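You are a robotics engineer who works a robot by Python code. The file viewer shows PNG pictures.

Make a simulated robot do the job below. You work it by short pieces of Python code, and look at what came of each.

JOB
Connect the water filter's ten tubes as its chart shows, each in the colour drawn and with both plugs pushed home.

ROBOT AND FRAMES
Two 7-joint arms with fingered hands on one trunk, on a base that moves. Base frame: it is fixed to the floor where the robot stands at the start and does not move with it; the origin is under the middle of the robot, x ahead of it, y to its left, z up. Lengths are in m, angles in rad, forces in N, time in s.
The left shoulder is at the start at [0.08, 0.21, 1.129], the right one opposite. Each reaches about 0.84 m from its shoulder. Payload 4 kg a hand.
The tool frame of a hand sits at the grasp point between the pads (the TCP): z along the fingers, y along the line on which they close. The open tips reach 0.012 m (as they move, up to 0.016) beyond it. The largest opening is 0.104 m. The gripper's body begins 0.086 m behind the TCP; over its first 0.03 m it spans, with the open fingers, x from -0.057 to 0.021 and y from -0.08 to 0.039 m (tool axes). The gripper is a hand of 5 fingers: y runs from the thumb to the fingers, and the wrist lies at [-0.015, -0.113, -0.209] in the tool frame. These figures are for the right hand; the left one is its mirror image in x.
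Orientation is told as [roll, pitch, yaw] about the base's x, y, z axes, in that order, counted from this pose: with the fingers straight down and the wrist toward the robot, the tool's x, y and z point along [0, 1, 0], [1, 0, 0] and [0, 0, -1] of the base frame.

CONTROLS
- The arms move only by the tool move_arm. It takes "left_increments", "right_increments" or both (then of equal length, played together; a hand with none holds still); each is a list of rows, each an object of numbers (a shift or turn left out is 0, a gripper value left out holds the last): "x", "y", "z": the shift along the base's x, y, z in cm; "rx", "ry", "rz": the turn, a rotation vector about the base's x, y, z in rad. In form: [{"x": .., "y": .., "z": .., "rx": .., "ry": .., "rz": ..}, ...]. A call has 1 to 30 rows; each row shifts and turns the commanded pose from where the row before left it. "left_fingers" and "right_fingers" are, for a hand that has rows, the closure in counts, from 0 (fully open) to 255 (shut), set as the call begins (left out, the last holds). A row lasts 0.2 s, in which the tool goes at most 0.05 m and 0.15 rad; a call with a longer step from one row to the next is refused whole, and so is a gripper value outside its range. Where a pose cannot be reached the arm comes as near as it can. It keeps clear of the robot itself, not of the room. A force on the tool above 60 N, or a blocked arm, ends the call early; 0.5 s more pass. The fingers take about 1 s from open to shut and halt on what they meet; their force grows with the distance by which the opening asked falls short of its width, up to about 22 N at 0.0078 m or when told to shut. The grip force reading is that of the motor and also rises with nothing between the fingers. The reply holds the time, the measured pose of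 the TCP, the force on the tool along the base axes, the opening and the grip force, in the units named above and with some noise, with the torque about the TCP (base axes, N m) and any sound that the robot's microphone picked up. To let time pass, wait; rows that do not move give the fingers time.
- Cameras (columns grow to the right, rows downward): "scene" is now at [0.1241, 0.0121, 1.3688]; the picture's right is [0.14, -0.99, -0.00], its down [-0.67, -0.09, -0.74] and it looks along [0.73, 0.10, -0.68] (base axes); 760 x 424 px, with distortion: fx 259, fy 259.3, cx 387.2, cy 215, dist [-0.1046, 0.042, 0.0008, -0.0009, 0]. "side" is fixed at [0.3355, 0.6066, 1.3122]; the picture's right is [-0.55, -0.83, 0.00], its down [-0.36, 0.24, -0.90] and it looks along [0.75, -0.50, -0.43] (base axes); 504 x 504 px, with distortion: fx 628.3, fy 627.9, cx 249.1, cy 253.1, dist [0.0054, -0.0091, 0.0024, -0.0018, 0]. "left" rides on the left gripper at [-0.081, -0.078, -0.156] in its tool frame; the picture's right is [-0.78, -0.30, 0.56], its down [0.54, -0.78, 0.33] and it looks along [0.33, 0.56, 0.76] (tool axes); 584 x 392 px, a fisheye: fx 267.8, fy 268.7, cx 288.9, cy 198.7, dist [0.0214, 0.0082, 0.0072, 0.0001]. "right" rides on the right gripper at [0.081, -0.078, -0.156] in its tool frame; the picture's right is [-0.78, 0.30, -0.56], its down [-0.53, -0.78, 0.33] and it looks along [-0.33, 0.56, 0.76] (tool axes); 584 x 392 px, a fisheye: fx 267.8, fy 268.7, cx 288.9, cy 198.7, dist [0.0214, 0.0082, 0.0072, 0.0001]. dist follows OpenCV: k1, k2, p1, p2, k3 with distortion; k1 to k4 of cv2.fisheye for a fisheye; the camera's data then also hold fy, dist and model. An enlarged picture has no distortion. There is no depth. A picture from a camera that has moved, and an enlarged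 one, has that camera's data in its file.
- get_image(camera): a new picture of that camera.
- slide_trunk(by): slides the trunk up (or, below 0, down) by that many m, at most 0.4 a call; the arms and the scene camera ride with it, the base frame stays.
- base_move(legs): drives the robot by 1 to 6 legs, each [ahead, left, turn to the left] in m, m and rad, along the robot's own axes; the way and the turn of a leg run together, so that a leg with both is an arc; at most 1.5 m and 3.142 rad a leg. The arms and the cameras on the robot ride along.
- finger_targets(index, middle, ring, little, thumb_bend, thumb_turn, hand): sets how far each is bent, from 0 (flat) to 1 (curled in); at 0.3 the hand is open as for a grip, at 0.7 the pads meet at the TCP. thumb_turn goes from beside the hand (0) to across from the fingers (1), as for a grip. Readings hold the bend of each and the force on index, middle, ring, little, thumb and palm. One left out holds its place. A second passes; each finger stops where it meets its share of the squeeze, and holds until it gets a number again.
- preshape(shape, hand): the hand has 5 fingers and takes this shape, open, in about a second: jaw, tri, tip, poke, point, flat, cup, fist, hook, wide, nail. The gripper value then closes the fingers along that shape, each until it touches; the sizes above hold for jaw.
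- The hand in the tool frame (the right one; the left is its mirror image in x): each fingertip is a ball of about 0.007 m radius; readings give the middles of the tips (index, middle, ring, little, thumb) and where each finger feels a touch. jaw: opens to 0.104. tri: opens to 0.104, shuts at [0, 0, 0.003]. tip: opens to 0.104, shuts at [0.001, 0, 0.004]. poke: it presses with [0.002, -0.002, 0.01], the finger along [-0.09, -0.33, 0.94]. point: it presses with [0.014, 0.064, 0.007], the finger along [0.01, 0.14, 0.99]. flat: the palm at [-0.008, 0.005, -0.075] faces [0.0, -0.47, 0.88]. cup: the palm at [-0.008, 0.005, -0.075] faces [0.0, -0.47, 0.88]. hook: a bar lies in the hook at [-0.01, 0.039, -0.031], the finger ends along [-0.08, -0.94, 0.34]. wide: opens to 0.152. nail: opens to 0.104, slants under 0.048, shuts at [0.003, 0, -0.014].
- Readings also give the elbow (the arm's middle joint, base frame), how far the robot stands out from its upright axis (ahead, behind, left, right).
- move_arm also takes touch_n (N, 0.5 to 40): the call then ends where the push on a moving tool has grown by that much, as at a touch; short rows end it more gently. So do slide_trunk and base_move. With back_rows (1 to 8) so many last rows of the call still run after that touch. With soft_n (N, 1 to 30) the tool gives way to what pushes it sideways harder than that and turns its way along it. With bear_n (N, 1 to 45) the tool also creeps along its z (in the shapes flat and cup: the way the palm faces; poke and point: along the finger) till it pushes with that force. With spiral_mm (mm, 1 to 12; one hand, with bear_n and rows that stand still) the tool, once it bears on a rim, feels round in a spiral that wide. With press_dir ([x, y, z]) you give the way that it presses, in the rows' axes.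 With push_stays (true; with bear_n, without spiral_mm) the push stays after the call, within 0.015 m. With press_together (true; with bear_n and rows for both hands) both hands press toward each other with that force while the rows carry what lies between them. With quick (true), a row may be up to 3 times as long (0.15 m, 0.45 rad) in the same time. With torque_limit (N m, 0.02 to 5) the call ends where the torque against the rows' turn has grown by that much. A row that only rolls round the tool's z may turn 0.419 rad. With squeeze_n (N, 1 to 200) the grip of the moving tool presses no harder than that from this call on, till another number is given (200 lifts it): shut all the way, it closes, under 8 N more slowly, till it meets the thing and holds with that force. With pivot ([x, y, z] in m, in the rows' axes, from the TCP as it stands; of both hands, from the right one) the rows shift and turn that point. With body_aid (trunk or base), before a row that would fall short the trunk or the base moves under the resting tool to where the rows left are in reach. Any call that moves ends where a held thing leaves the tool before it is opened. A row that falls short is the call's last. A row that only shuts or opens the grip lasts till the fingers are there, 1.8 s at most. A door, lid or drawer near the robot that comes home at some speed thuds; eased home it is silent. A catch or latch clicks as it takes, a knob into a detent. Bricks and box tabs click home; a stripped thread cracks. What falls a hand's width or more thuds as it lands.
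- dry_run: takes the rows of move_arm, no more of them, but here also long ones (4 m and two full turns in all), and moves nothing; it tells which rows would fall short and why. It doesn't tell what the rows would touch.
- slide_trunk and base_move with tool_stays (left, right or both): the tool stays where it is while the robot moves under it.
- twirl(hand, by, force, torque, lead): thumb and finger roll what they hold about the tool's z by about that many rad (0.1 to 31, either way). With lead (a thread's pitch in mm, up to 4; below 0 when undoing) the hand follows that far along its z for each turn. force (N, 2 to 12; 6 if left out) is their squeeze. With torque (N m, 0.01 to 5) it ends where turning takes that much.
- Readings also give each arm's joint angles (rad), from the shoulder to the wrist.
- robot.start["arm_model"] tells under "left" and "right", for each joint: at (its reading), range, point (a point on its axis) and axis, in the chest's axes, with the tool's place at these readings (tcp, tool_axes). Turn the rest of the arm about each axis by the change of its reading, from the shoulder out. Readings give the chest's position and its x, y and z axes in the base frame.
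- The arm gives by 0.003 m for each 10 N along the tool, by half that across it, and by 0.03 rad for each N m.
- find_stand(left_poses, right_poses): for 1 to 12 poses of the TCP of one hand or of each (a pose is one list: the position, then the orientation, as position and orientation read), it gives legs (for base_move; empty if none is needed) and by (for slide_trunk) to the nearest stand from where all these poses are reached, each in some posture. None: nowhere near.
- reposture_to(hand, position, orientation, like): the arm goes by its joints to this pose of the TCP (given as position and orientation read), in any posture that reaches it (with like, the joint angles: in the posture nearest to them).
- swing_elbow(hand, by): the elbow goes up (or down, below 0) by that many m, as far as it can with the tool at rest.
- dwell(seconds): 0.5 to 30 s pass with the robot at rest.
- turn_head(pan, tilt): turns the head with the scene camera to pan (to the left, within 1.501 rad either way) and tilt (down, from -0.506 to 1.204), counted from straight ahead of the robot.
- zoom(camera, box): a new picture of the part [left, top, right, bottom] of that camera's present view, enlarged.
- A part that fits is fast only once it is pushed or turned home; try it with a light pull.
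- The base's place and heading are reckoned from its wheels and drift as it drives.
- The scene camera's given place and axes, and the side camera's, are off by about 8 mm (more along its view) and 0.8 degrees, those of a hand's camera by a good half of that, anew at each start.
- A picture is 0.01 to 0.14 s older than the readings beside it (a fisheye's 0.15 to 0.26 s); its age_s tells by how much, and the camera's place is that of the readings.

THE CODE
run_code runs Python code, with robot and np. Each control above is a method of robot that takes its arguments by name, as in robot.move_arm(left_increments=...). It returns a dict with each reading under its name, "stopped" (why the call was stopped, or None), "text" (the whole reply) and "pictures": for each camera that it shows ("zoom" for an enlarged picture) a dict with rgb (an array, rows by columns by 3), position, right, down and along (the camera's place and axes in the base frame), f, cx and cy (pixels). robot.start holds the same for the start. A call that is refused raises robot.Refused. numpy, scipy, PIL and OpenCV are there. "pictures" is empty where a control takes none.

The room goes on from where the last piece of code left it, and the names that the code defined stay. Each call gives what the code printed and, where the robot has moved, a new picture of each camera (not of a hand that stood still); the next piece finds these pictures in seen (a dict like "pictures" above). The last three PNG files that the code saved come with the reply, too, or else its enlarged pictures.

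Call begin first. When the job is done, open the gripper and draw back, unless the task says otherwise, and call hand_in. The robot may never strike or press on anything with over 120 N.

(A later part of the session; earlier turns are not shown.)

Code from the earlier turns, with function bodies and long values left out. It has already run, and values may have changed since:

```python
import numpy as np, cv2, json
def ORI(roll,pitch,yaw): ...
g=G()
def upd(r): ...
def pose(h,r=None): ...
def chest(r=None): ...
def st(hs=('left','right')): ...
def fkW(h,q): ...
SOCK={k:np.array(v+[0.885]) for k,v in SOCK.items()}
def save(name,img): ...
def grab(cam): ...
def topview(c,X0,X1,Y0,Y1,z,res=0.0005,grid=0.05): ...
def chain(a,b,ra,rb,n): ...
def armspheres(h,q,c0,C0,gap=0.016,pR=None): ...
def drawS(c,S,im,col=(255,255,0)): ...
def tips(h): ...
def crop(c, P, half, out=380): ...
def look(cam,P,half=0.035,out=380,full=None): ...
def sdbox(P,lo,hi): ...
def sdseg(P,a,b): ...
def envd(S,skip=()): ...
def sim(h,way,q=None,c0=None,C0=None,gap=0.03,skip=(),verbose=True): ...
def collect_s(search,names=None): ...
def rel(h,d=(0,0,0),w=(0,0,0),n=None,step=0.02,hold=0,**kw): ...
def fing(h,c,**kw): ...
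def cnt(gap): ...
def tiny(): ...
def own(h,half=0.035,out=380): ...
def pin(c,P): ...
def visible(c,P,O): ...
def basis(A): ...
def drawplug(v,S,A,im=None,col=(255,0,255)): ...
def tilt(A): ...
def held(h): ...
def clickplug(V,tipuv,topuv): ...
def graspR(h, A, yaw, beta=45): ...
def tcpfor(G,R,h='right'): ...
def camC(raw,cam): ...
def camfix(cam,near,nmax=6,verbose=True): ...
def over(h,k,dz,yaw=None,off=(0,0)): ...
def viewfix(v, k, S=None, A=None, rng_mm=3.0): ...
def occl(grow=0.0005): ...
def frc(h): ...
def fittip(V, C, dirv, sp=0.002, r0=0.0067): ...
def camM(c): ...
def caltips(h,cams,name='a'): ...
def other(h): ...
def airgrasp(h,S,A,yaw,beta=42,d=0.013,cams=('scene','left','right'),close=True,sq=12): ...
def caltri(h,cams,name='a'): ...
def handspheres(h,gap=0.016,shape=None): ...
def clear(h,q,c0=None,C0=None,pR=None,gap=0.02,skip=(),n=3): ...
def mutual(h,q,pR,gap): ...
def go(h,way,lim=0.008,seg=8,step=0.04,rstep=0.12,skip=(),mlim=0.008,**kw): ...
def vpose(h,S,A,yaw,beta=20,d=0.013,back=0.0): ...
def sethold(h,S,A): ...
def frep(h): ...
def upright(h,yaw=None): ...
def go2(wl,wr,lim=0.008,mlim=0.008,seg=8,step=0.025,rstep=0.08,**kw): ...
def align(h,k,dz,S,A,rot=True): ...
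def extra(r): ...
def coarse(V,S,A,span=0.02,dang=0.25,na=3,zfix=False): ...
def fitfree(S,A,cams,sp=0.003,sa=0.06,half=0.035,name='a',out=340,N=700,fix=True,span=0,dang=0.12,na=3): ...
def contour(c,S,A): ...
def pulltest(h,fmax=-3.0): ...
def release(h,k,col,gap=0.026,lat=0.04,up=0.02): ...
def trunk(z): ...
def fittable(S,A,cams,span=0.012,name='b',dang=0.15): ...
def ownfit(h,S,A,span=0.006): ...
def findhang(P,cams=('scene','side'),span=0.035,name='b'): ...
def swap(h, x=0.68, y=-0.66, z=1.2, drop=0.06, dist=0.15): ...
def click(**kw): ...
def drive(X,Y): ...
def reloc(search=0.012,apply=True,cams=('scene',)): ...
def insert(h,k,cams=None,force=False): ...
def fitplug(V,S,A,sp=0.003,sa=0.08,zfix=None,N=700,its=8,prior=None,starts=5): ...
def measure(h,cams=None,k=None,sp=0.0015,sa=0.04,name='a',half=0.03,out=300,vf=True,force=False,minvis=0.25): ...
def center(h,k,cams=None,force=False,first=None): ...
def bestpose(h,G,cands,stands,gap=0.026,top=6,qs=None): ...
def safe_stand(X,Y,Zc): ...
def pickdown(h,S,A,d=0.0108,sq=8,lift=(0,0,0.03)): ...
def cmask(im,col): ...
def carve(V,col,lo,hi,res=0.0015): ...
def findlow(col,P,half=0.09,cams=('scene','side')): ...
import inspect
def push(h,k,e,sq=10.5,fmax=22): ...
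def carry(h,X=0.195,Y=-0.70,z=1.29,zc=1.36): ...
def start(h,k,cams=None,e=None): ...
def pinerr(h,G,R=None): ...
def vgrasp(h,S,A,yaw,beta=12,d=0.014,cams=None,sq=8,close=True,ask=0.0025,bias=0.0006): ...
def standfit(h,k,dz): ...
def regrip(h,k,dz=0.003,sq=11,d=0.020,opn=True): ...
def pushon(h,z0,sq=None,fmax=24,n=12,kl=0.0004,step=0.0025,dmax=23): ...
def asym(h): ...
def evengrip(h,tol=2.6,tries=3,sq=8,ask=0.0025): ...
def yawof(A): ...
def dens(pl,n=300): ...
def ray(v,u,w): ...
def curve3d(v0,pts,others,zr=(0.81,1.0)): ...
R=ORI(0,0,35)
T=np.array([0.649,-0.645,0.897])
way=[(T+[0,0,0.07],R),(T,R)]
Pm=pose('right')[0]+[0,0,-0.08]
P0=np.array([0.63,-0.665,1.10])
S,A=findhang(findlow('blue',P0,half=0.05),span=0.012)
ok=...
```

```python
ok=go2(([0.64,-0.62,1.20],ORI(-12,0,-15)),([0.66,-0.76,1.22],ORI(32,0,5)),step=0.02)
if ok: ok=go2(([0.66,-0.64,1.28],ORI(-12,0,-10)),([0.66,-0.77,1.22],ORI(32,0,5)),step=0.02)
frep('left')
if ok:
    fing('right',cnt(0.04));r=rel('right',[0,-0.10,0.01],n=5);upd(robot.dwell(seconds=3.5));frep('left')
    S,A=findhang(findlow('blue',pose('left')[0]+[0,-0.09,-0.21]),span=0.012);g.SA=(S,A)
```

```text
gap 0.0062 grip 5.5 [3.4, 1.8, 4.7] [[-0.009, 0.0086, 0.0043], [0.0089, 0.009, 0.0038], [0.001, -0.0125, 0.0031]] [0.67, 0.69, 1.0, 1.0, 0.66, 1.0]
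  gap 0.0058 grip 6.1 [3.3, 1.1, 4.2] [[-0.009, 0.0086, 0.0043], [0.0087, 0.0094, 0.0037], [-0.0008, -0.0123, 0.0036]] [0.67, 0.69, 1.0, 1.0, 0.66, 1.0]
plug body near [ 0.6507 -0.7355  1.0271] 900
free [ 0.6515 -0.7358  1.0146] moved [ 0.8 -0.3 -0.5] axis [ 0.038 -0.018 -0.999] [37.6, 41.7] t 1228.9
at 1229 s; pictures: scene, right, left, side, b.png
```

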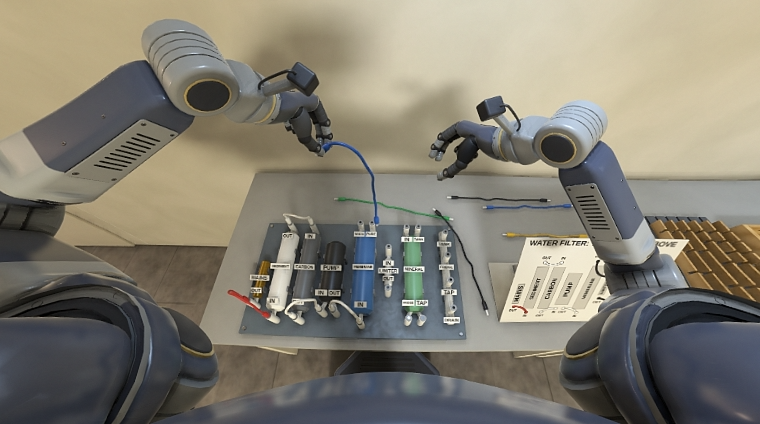

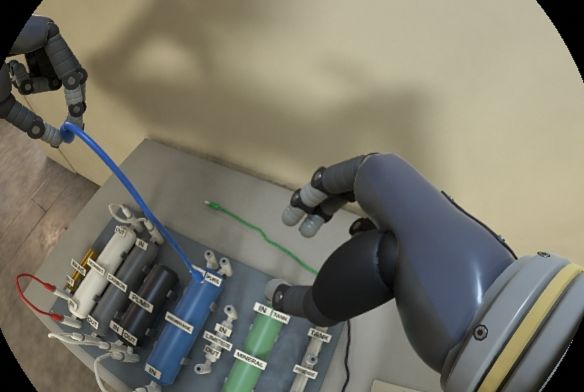

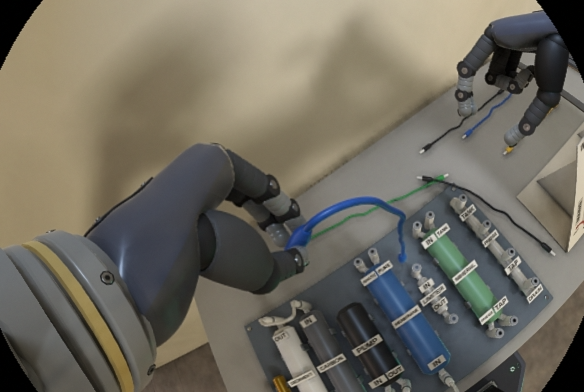

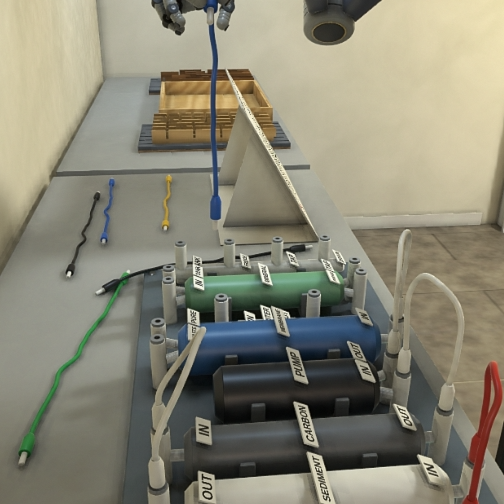

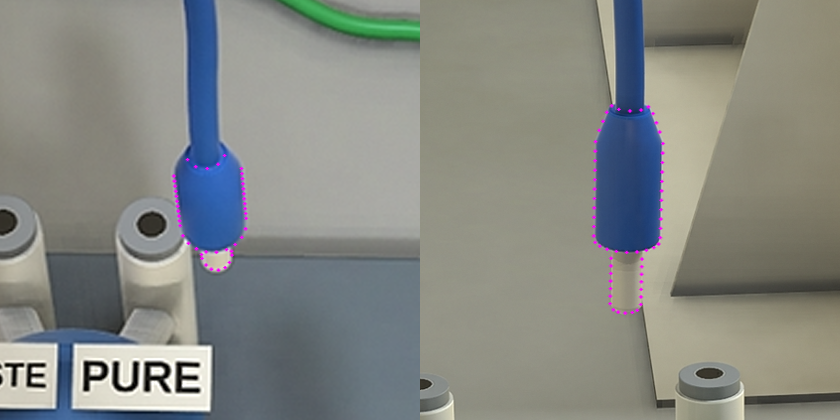

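```python
S,A=g.SA
ok=go('right',vpose('right',S,A,15,16,0.014,back=0.07),step=0.04)
ok=vgrasp('right',S,A,15,beta=16,d=0.014,cams=['scene','right','side'])
if ok: print(evengrip('right'));measure('right',sp=0.002,sa=0.08,name='a')
frep('left');T=pose('left')[0]
save('b',np.hstack([look(c,T,0.04,400)['rgb'] for c in ('scene','left','right','side')]))
```

```text
free [ 0.6514 -0.7357  1.015 ] moved [-0.1  0.1  0.3] axis [ 0.04  -0.012 -0.999] [36.8, 5.0, 40.4] t 1231.3
free [ 0.6512 -0.7359  1.0145] moved [-0.2 -0.2 -0.5] axis [ 0.033 -0.024 -0.999] [25.2, 23.8, 46.3] t 1232.7
  G-pinch in tool mm [ 2.3 -0.9 -0.5]
free [ 0.651  -0.7361  1.0143] moved [-0.2 -0.2 -0.2] axis [ 0.031 -0.029 -0.999] [19.4, 23.5, 46.4] t 1233.2
  G-pinch in tool mm [-0.5 -0.9 -0.3]
  gap 0.0079 grip 5.3 [1.2, 3.7, 4.7] [[0.0091, 0.0108, 0.0037], [-0.0076, 0.0091, 0.004], [0.001, -0.0106, 0.0034]] [0.69, 0.68, 0.98, 0.99, 0.67, 1.0]
  gap 0.007 grip 5.2 [1.5, 4.3, 5.0] [[0.0091, 0.0108, 0.0037], [-0.0076, 0.0091, 0.004], [0.001, -0.0106, 0.0034]] [0.69, 0.68, 1.0, 1.0, 0.67, 1.0]
right tilt [-4.3  3.9] inhand [-1.8 -2.8 17.4] [-0.17 -0.09  0.98] {'scene': 22.6, 'right': 13.7, 'left': 9.9, 'side': 29.4} [ 0.6493 -0.7324  0.9982] 
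  asym 1.7
True
right tilt [-5.3  4.6] inhand [-1.7 -3.  17.3] [-0.16 -0.1   0.98] {'scene': 20.9, 'right': 18.1, 'left': 12.2, 'side': 26.1} [ 0.6488 -0.7322  0.9984] 
  gap 0.0062 grip 5.1 [3.4, 1.4, 4.4] [[-0.009, 0.0086, 0.0043], [0.0082, 0.008, 0.0042], [-0.0008, -0.0123, 0.0036]] [0.68, 0.69, 1.0, 1.0, 0.66, 1.0]
at 1237 s; pictures: scene, right, side, a.png, b.png
```

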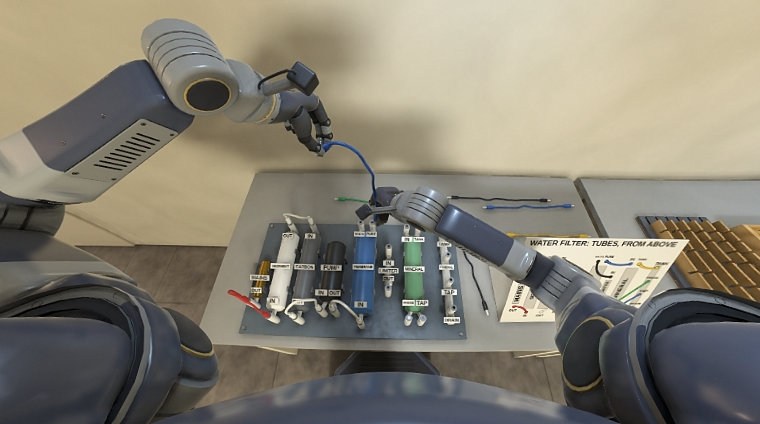

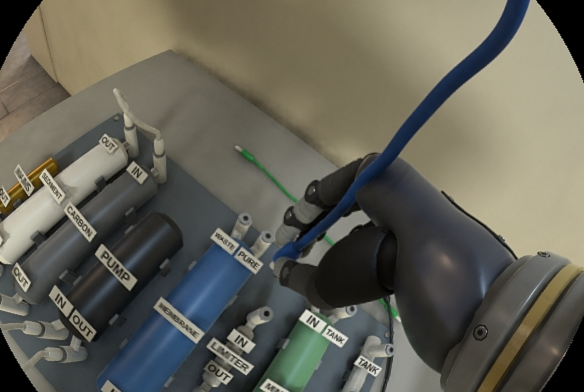

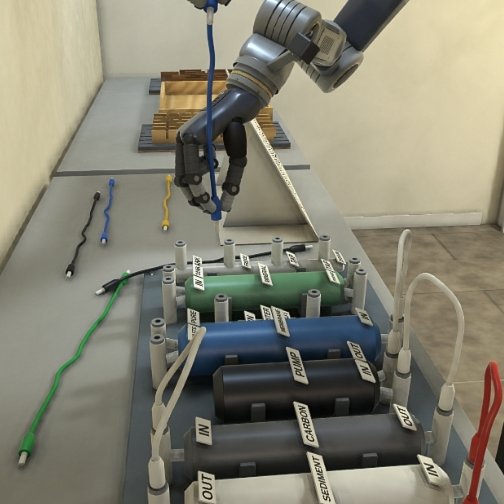

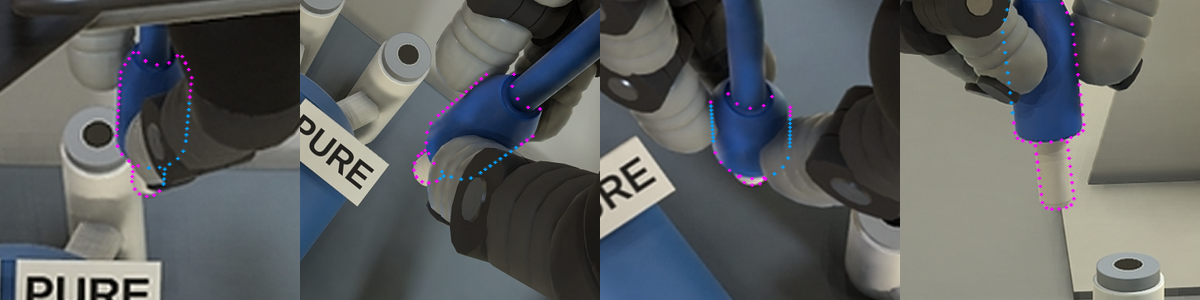

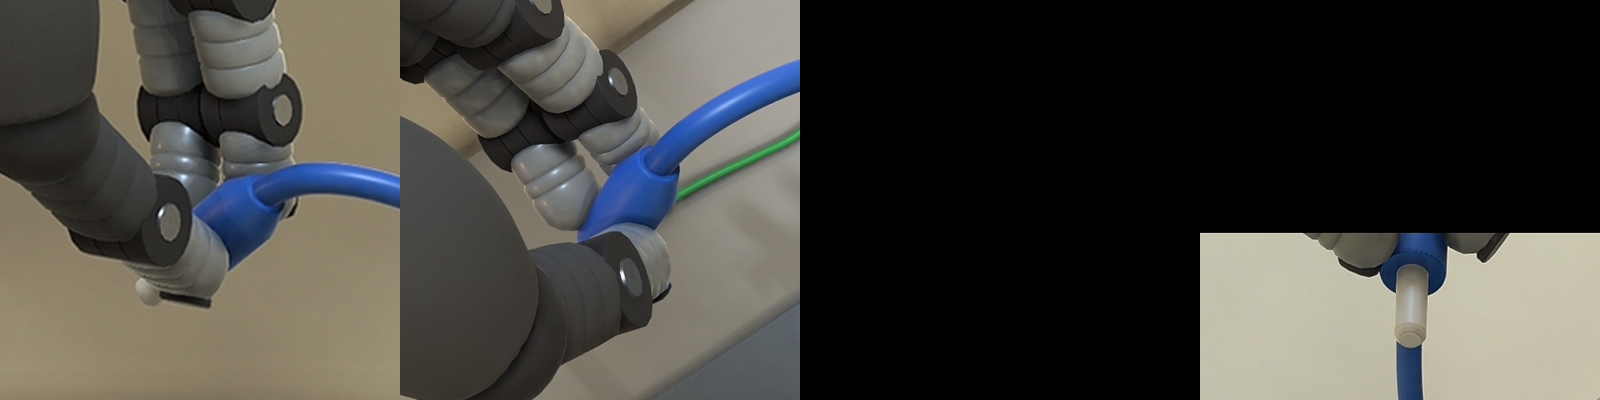

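```python
ok=go2(([0.67,-0.64,1.20],ORI(-30,0,-10)),([0.69,-0.80,1.03],upright('right',25)),step=0.02)
if ok: ok=go2(([0.69,-0.66,1.10],ORI(-35,0,-15)),over('right','minI',0.03,28),step=0.02)
frep('left');frep('right');trunk_=chest()[0];print(trunk_)
measure('right',k='minI',sp=0.002,sa=0.08)
```

```text
gap 0.0068 grip 5.2 [3.0, 1.4, 4.3] [[-0.009, 0.0086, 0.0043], [0.0092, 0.0082, 0.0048], [0.0006, -0.0124, 0.0032]] [0.68, 0.69, 1.0, 1.0, 0.66, 1.0]
  gap 0.0065 grip 5.5 [0.9, 4.1, 4.7] [[0.0091, 0.0108, 0.0037], [-0.0076, 0.0091, 0.004], [0.001, -0.0106, 0.0034]] [0.68, 0.68, 1.0, 1.0, 0.67, 1.0]
[ 0.202  -0.7708  1.3777]
right tilt [ 0.8 -1.6] inhand [-0.2 -2.5 16.9] [-0.19 -0.1   0.98] {'scene': 17.5, 'right': 21.0, 'left': 22.3, 'side': 36.3} ('tip-hole mm', array([-0.1, -1.3, 32. ]))
at 1240 s; pictures: scene, right, left, side, a.png
```

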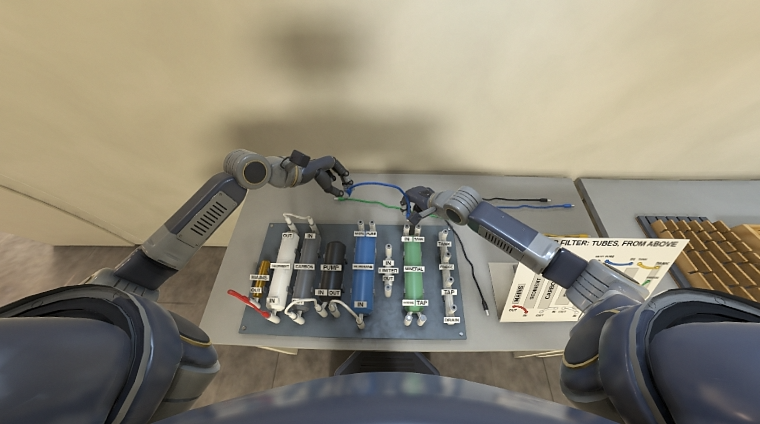

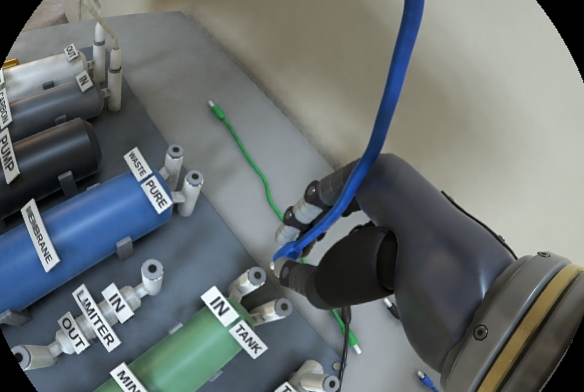

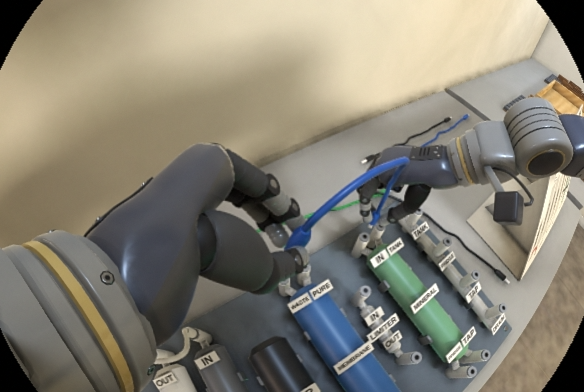

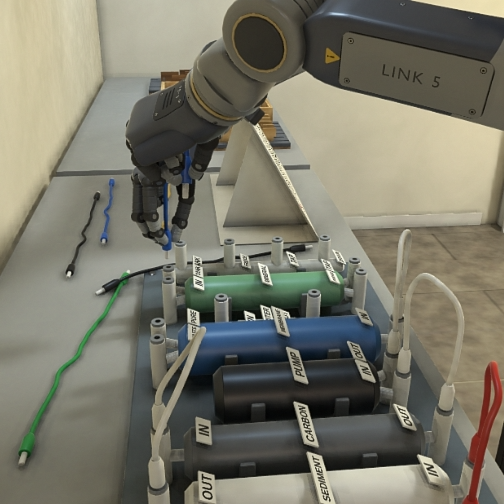

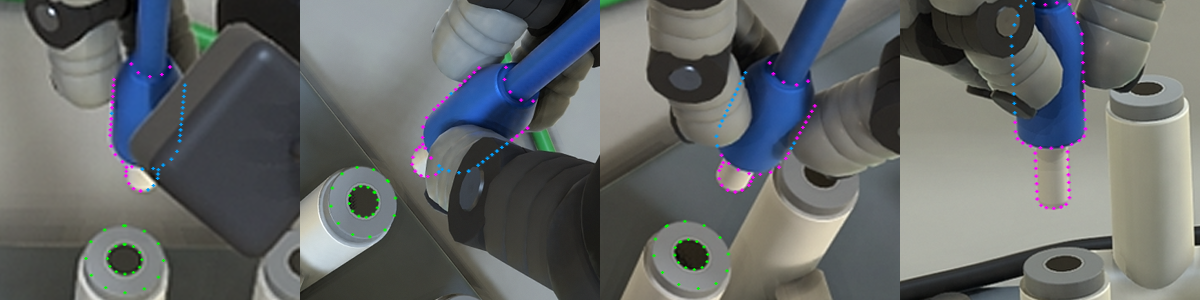

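```python
def push(h,k,e,sq=10.5,fmax=22):
    rel(h,[-e[0],-e[1],0],n=1);z0=pose(h)[0][2]-e[2];g.z0=z0
    r=rel(h,[0,0,-e[2]-0.003],n=4,hold=3,touch_n=3.5)
    if r['stopped'] or frc(h)[2]>3.3: print('rim?',frc(h),pose(h)[0][2]-z0);return False
    for i in range(4):
        r=rel(h,[0,0,-0.002],n=1,hold=2);F=frc(h);dep=(z0-pose(h)[0][2])*1000
        if np.linalg.norm(F[:2])>4 or (F[2]>4.5 and dep<3.5): print('early force',F,dep);return False
        if dep>6 or F[2]>4.5: break
    print('  in',round(dep,1),F.round(1));fing(h,255,squeeze_n=sq);frep(h)
    return pushon(h,z0,fmax=fmax)
def shot(k,name='b',half=0.03,out=350):
    save(name,np.hstack([look(c,SOCK[k]+[0,0,0.012],half,out)['rgb'] for c in ('scene','right','left','side')]))
ok=insert('right','minI');shot('minI');frep('left')
```

```text
right tilt [-0.1 -0. ] inhand [-1.4 -2.9 16.5] [-0.19 -0.1   0.98] {'scene': 13.8, 'right': 22.2, 'left': 14.6, 'side': 43.5} ('tip-hole mm', array([-0.3, -0.4,  9.2]))  sc[-0.1  0.3] ri[-1.   0.2] le[-1.1 -0.6] si[0.1 0.2]
right tilt [ 0.3 -0.8] inhand [-1.3 -2.4 16.2] [-0.2  -0.1   0.97] {'scene': 25.8, 'right': 20.1, 'left': 11.1, 'side': 44.2} ('tip-hole mm', array([0. , 0.3, 3.2]))  sc[-0.1  0.2] ri[-0.5  0. ] le[-0.9 -0.4] si[0.1 0.1]
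  in 7.7 [0.5 0.3 3.2]
  gap 0.0065 grip 10.5 [2.0, 8.6, 8.9] [[0.0091, 0.0108, 0.0037], [-0.0096, 0.0089, 0.0042], [-0.0009, -0.0104, 0.003]] [0.69, 0.68, 1.0, 1.0, 0.68, 1.0]
  push 9.6:4.0(0,-0) 9.1:6.5(1,-0) 14.1:9.2(-1,-1) 14.9:10.6(-1,-1) 16.3:11.4(-0,-1) 17.6:12.0(-1,-1) 21.9:9.5(-1,-1) 21.9:13.1(1,-2) 24.3:13.3(-0,-1) NO SNAP [-0.2 -0.8 13.3]
  gap 0.0066 grip 10.7 [6.2, 14.0, 10.3] [[0.009, 0.0101, 0.0029], [-0.0097, 0.0065, 0.0017], [-0.0002, -0.0097, 0.0027]] [0.69, 0.71, 1.0, 1.0, 0.68, 1.0]
  gap 0.0067 grip 5.7 [3.6, 1.4, 4.5] [[-0.009, 0.0086, 0.0043], [0.0092, 0.0077, 0.0037], [-0.0013, -0.0117, 0.0026]] [0.68, 0.69, 1.0, 1.0, 0.66, 1.0]
at 1253 s; pictures: scene, right, side, a.png, b.png
```

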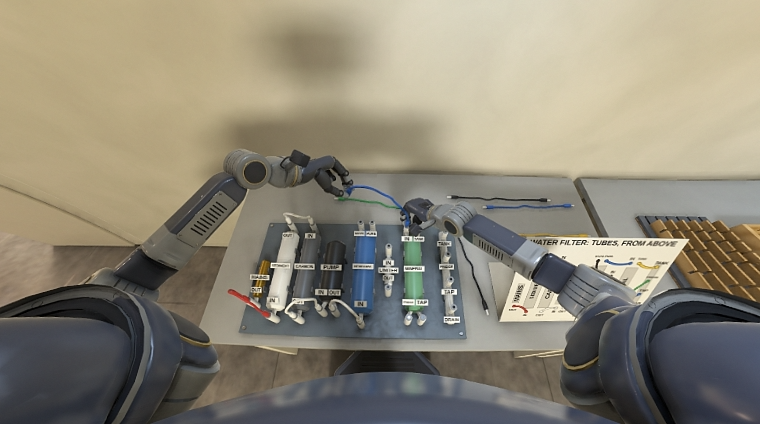

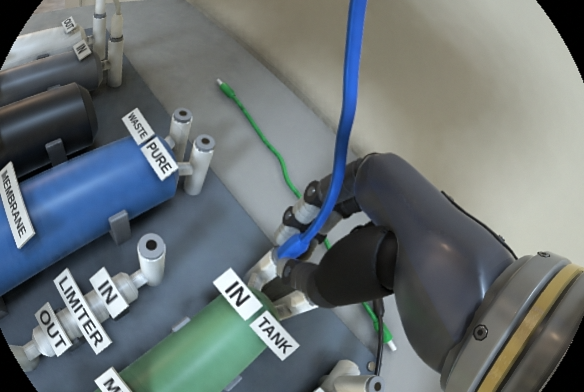

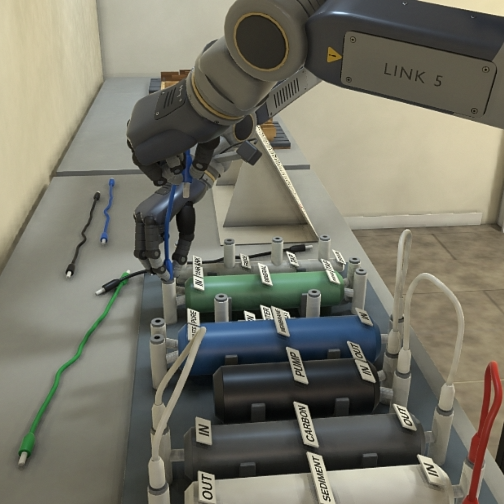

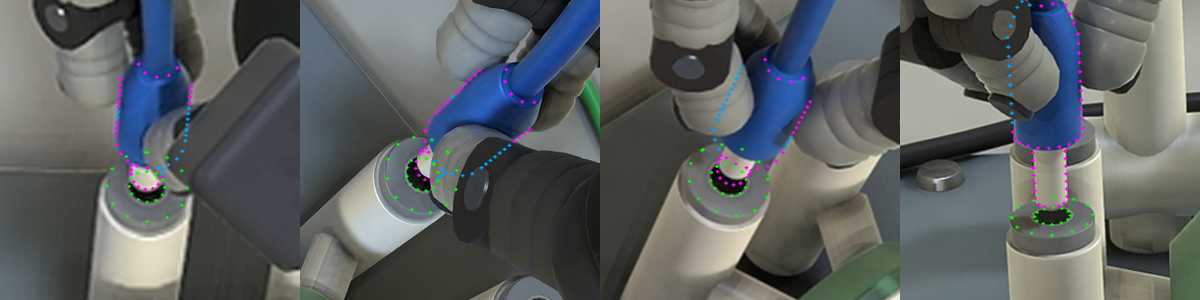

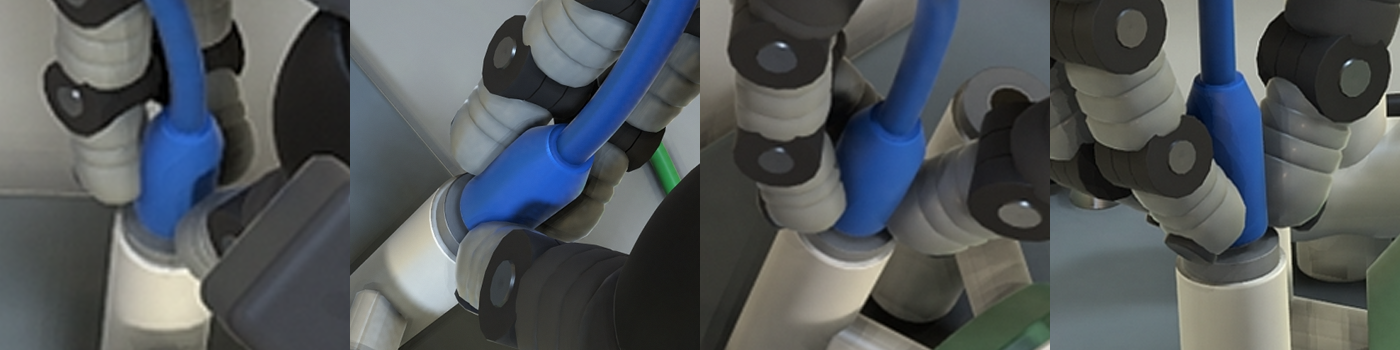

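```python
ok=regrip('right','minI',dz=0.003,sq=12,d=0.021);shot('minI');frep('left')
```

```text
G-pinch in tool mm [  4.1   4.2 -18.8]
  G-pinch in tool mm [0.4 0.7 0.8]
  gap 0.0061 grip 6.2 [1.4, 2.6, 2.7] [[0.0081, 0.006, 0.0037], [-0.0081, 0.0077, 0.0042], [0.0, -0.0125, 0.0029]] [0.7, 0.69, 0.96, 0.97, 0.66, 1.0]
   [0.3 0.1 0.2]
  push 15.0:4.0(-1,-0) 14.0:7.7(-0,-1) 14.5:9.8(0,0) SNAP [0.2 0.2 9.8]
  gap 0.0046 grip 11.7 [7.6, 9.3, 12.7] [[0.0078, 0.006, 0.0036], [-0.0089, 0.0068, 0.0043], [-0.0001, -0.0118, 0.0027]] [0.7, 0.7, 1.0, 1.0, 0.66, 1.0]
  gap 0.0067 grip 6.0 [3.6, 1.4, 4.6] [[-0.009, 0.0086, 0.0043], [0.0092, 0.0077, 0.0037], [-0.0013, -0.0117, 0.0026]] [0.68, 0.69, 1.0, 1.0, 0.66, 1.0]
at 1262 s; pictures: scene, right, side, a.png, b.png
```

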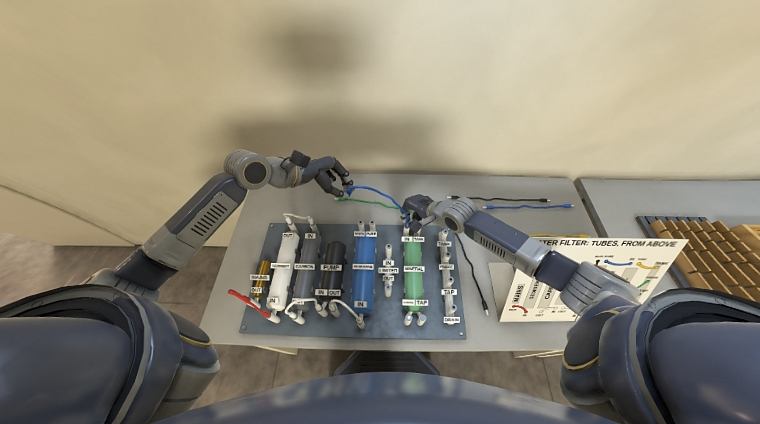

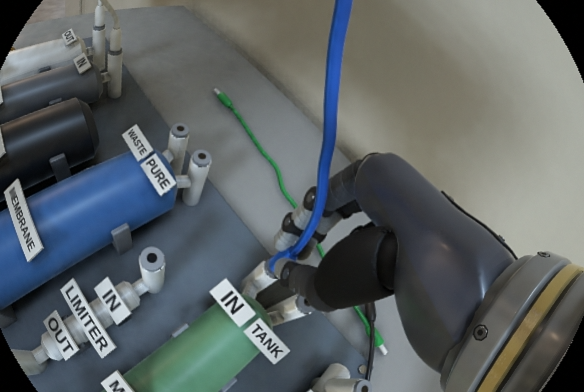

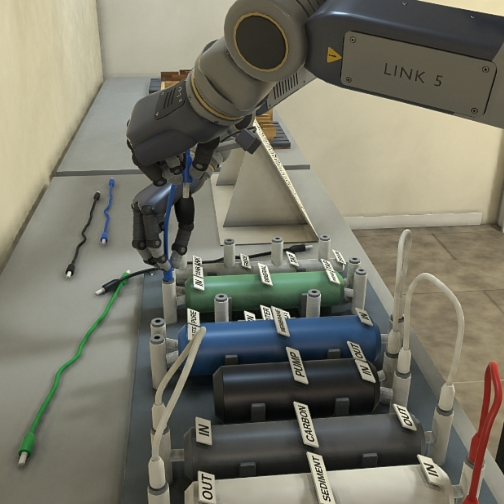

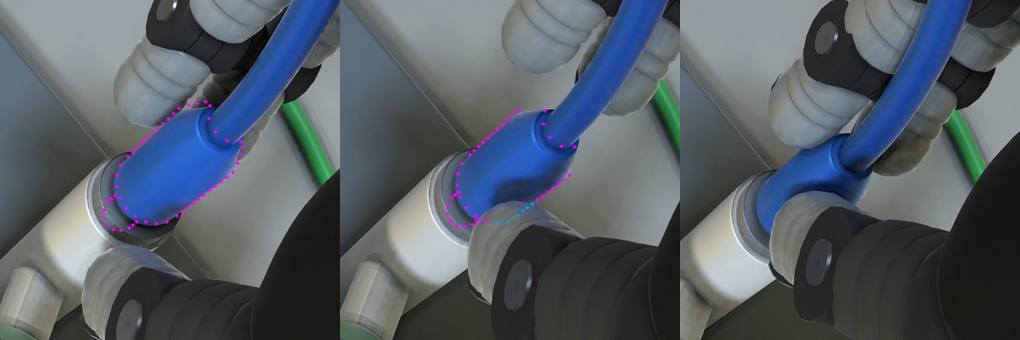

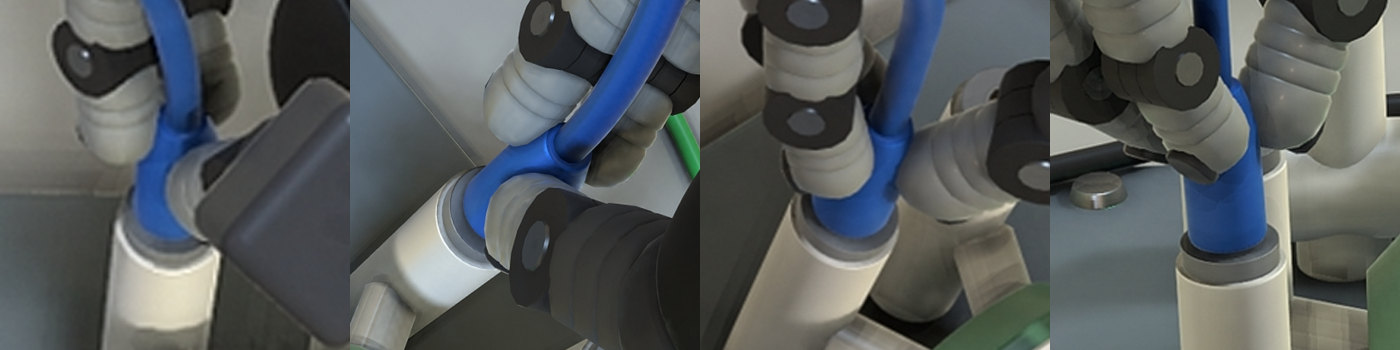

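```python
ok=release('right','minI','blue');print(ok)
go('right',([0.71,-0.92,1.03],ORI(35,0,10)),step=0.02)
go('left',([0.70,-0.66,1.12],ORI(-30,0,-10)),step=0.02)
def trace(col,lo,hi,cams=('scene','side','right'),out=600):
    lo=np.array(lo);hi=np.array(hi);Pm=(lo+hi)/2;V=[look(c,Pm,np.abs(hi-lo).max()*0.6,out) for c in cams];Q=carve(V,col,lo,hi,0.002);g.V=V
    save('b',np.hstack([v['rgb'] for v in V]));return Q
def along(Q,a,ds,w=0.006):
    d=np.linalg.norm(Q-a,axis=1);out=[]
    for x in ds:
        m=np.abs(d-x)<w
        if m.sum(): out.append(Q[m].mean(0));print(x,Q[m].mean(0).round(3),Q[m].std(0).round(3),m.sum())
    return out
Q=trace('blue',[0.64,-0.87,0.93],[0.78,-0.66,1.18],cams=('scene','right'))
pts=along(Q,SOCK['minI']+[0,0,0.03],np.arange(0.04,0.26,0.03))
```

```text
pull: F [ 2.3 -1.8 -2.3] z 0.9155 z0 0.9104
PULL TEST FAILED
False
0.13000000000000003 [ 0.642 -0.728  0.93 ] [0. 0. 0.] 1
0.16000000000000003 [ 0.705 -0.855  1.074] [0.002 0.012 0.004] 66
0.19000000000000003 [ 0.696 -0.813  1.102] [0.004 0.02  0.003] 280
0.22000000000000006 [ 0.696 -0.752  1.12 ] [0.006 0.017 0.008] 169
0.25000000000000006 [ 0.694 -0.706  1.129] [0.013 0.031 0.015] 563
at 1270 s; pictures: scene, right, left, side, b.png
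```

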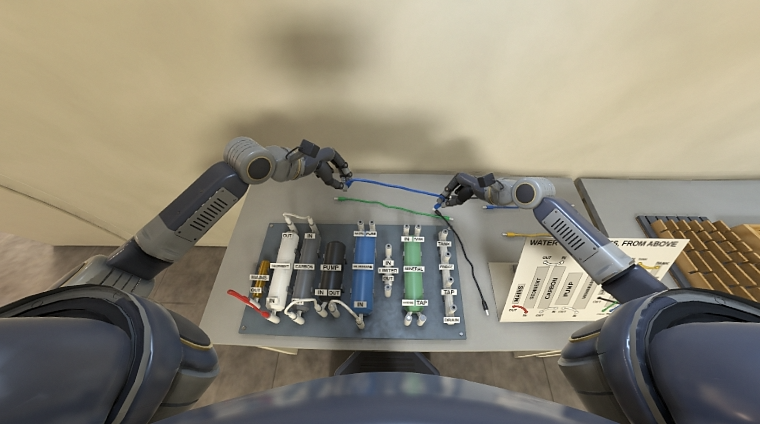

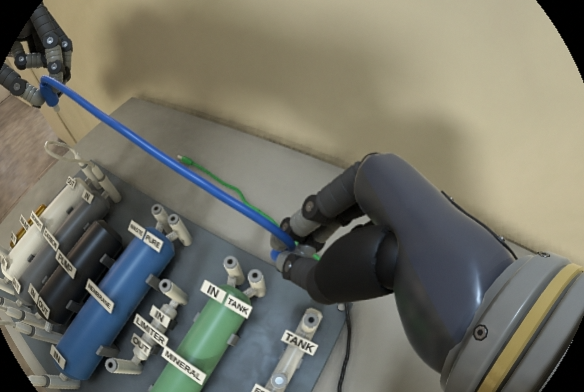

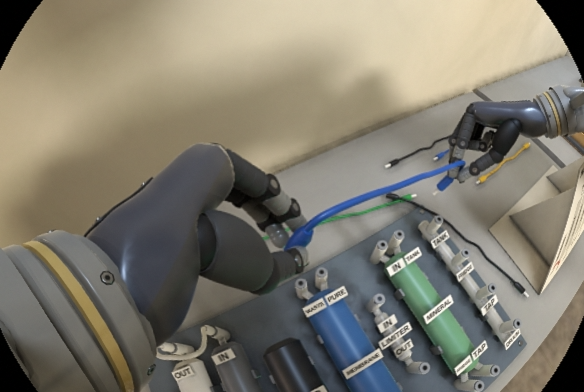

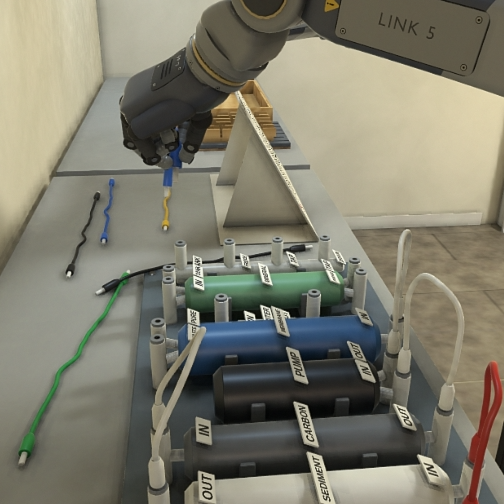

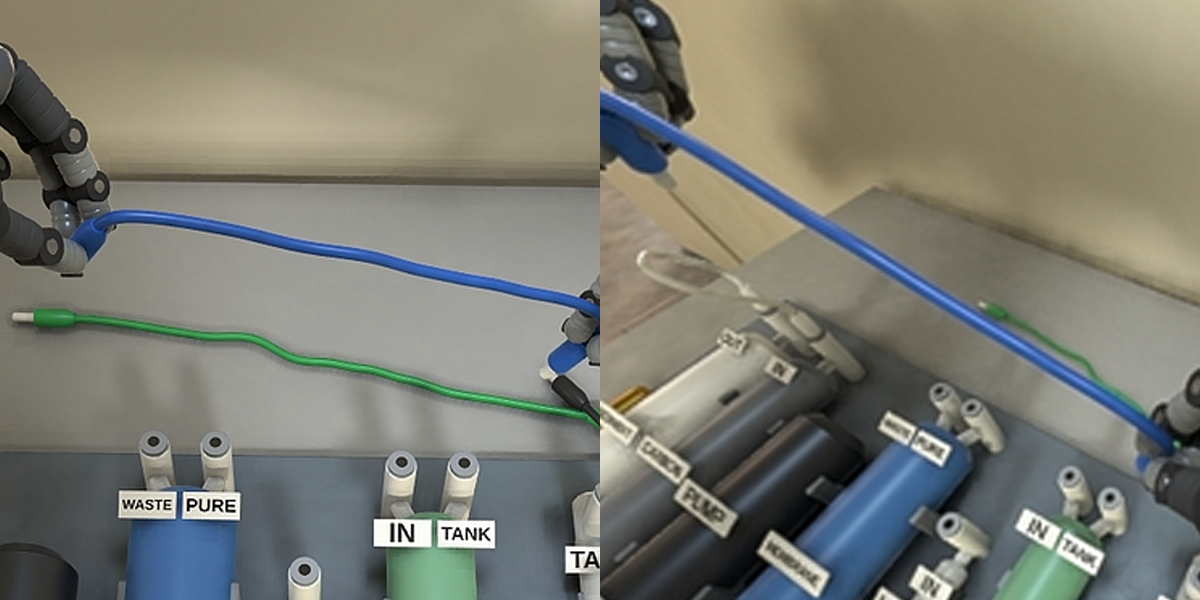

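```python
frep('right');frep('left');print(frc('right'),frc('left'),g.r['right_touch']);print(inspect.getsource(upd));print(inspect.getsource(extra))
T=pose('right')[0]
save('a',np.hstack([look(c,T,0.045,450)['rgb'] for c in ('scene','left','right')]))
save('b',np.hstack([look(c,(SOCK['minI']+SOCK['minK'])/2,0.035,450)['rgb'] for c in ('scene','right','left','side')]))
```

```text
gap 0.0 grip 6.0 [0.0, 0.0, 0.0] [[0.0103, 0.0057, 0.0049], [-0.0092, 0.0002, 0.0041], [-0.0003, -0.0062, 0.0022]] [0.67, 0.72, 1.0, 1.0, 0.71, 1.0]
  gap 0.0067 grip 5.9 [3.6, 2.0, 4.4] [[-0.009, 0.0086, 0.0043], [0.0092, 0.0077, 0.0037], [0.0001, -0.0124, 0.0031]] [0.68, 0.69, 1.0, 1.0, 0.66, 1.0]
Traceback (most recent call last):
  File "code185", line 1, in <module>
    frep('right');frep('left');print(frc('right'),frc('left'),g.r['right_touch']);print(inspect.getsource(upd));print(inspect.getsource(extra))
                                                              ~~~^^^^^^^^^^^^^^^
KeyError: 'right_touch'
at 1270 s; pictures: none, as the robot has not moved
```

```python
print(frc('right'),frc('left'))
T=pose('right')[0]
save('a',np.hstack([look(c,T,0.045,450)['rgb'] for c in ('scene','left','right')]))
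save('b',np.hstack([look(c,(SOCK['minI']+SOCK['minK'])/2,0.035,450)['rgb'] for c in ('scene','right','left','side')]))
```

```text
[0.0902 0.0432 1.    ] [-0.1921 -0.757  -0.7   ]
at 1270 s; pictures: a.png, b.png
```

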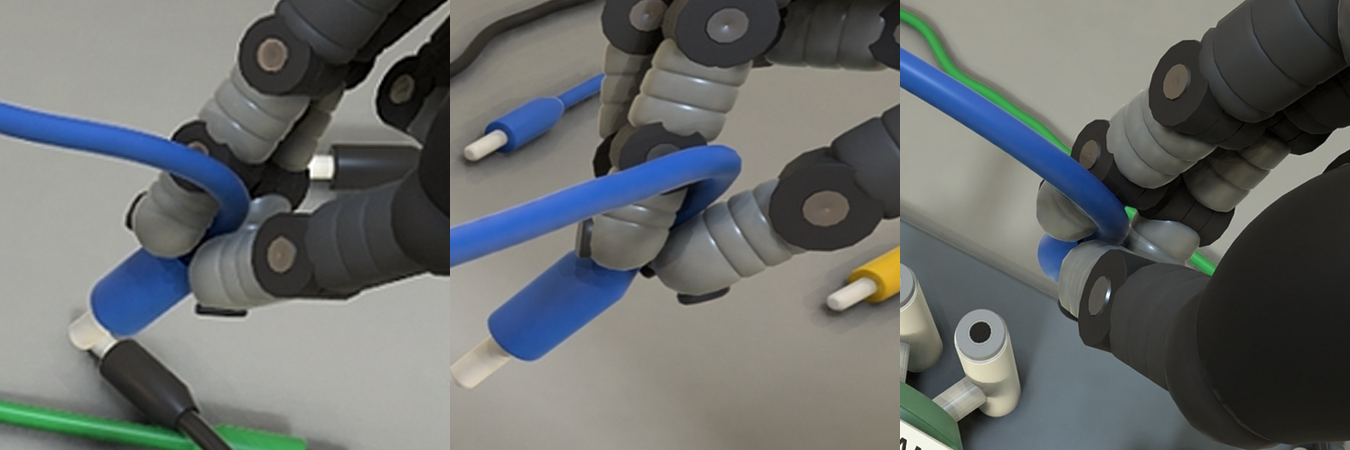

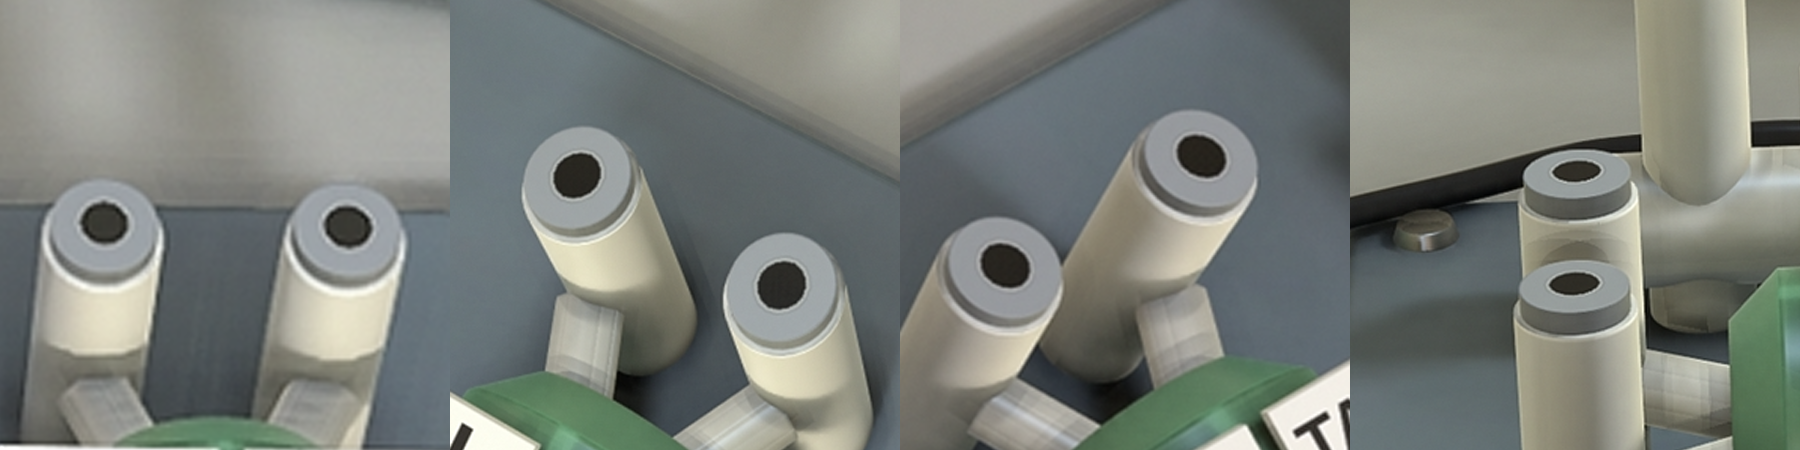

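```python
SND=[]
def upd(r):
    if 'left_position' in r: g.r=r
    if 'text' in r:
        for x in extra(r):
            if x.strip() and not x.startswith('stopped'): SND.append((r.get('time_s'),x));print('  >>',x)
    return r
ok=go2(([0.69,-0.64,1.16],ORI(-35,0,-10)),([0.69,-0.83,1.17],ORI(25,0,10)),step=0.02)
if ok: ok=go2(([0.68,-0.64,1.16],ORI(-40,0,-5)),([0.68,-0.80,1.32],ORI(15,0,10)),step=0.02)
if ok:
    fing('left',cnt(0.034));r=rel('left',[0,0.07,0.02],n=4);upd(robot.dwell(seconds=3.5));frep('right')
    S,A=findhang(findlow('blue',pose('right')[0]+[0,0.07,-0.26]),span=0.012);g.SA=(S,A)
```

```text
gap 0.0 grip 5.6 [0.0, 0.0, 0.0] [[0.0103, 0.0057, 0.0049], [-0.0092, 0.0002, 0.0041], [-0.0003, -0.0062, 0.0022]] [0.67, 0.72, 1.0, 1.0, 0.71, 1.0]
plug body near [ 0.5956 -0.768   1.098 ] 551
free [ 0.6002 -0.7727  1.0845] moved [ 4.6 -4.7 -1.5] axis [ 0.309 -0.143 -0.94 ] [21.2, 42.1] t 1283.0
at 1288 s; pictures: scene, right, left, side, b.png
```

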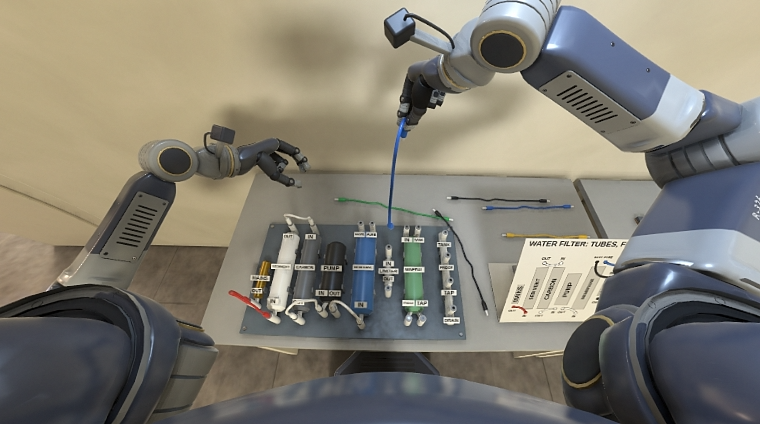

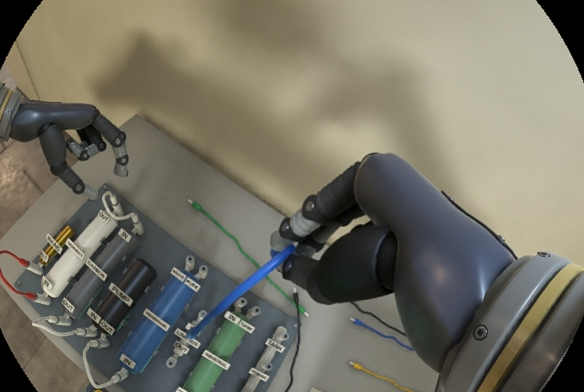

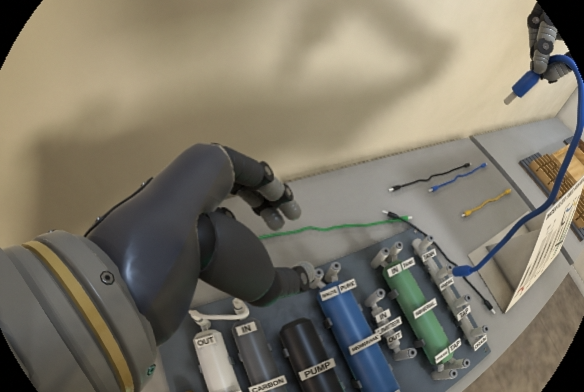

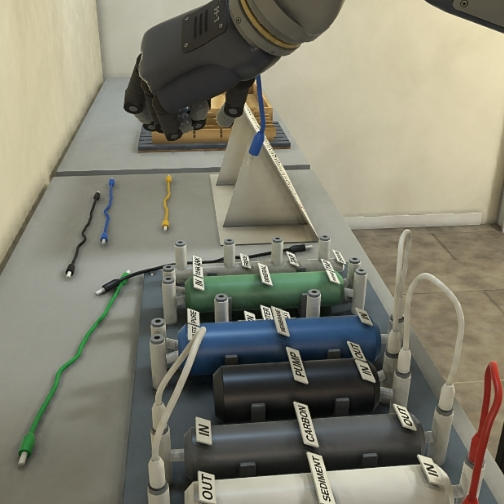

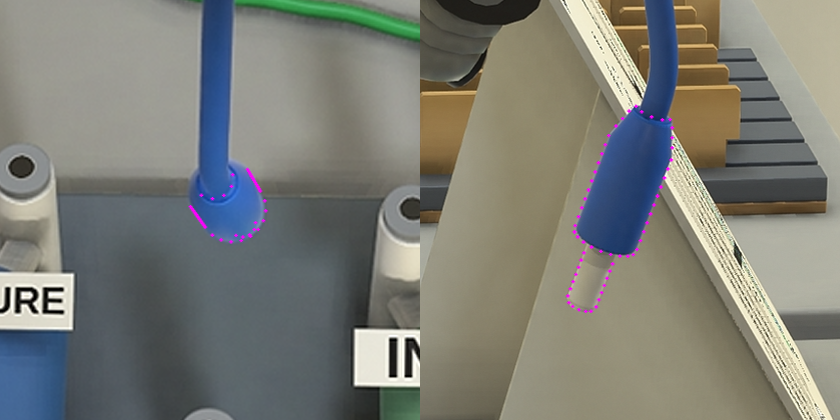

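```python
go('right',([0.75,-0.77,1.31],None),step=0.015);upd(robot.dwell(seconds=3))
S,A=g.SA;S,A=fitfree(S+[0.07,0.03,-0.01],A,['scene','side'],0.0012,0.07,name='b',fix=False,span=0.015,dang=0.15);g.SA=(S,A)
ok=go('left',vpose('left',S,A,-20,15,0.014,back=0.07),step=0.03)
if ok: ok=vgrasp('left',S,A,-20,beta=15,d=0.015,cams=['scene','left','side'],bias=-0.0006)
if ok: print(evengrip('left'));measure('left',sp=0.002,sa=0.08,name='a')
st()
```

```text
free [ 0.6735 -0.7486  1.0703] moved [ 3.2 -5.9 -4.3] axis [ 0.31  -0.135 -0.941] [24.3, 41.3] t 1297.7
free [ 0.676  -0.746   1.0702] moved [ 2.5  2.6 -0.1] axis [ 0.317 -0.222 -0.922] [16.2, 14.6, 35.9] t 1300.3
free [ 0.6765 -0.7468  1.0691] moved [ 0.5 -0.8 -1.1] axis [ 0.309 -0.128 -0.943] [24.6, 27.6, 36.3] t 1301.8
  G-pinch in tool mm [0.5 0.9 4.2]
free [ 0.6769 -0.7466  1.0687] moved [ 0.4  0.2 -0.4] axis [ 0.306 -0.129 -0.943] [23.8, 27.6, 34.8] t 1302.8
  G-pinch in tool mm [-0.   0.6  0.4]
  gap 0.009 grip 5.3 [3.1, 0.1, 3.1] [[-0.0087, 0.0086, 0.004], [0.0098, 0.0104, 0.0025], [0.001, -0.0131, 0.002]] [0.68, 0.69, 0.98, 0.99, 0.66, 1.0]
  gap 0.0063 grip 3.6 [3.4, 0.0, 3.1] [[-0.0098, 0.0084, 0.0053], [0.0093, 0.007, 0.0037], [-0.0001, -0.0123, 0.0032]] [0.68, 0.7, 1.0, 1.0, 0.66, 1.0]
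left tilt [21.6 -8.5] inhand [ 1.7 -2.1 17.8] [0.34 0.   0.94] {'scene': 13.6, 'left': 20.6, 'side': 21.9} [ 0.6829 -0.7488  1.0537] 
  asym 1.4
True
left tilt [21.1 -8.2] inhand [ 1.7 -2.3 17.7] [ 0.35 -0.    0.94] {'scene': 13.4, 'left': 14.0, 'side': 25.1} [ 0.6826 -0.7486  1.0537] 
L [ 0.6747 -0.7406  1.0853] [-21.1 -21.8 -18.8] F [ 1.  -0.3 -0.4] gap 0.0063 grip 3.6 q [ 1.15  0.59 -1.72  1.94  0.49 -0.71  0.51] elb [ 0.33 -0.39  1.14]
R [ 0.7515 -0.7706  1.3095] [14.8 -0.3 10. ] F [-0.1 -0.4  0.1] gap 0.0 grip 5.5 q [ 0.43  1.67 -1.22  1.53  1.26 -1.35  1.02] elb [ 0.54 -1.12  1.41]
at 1317 s; pictures: scene, right, left, side, b.png, a.png
```

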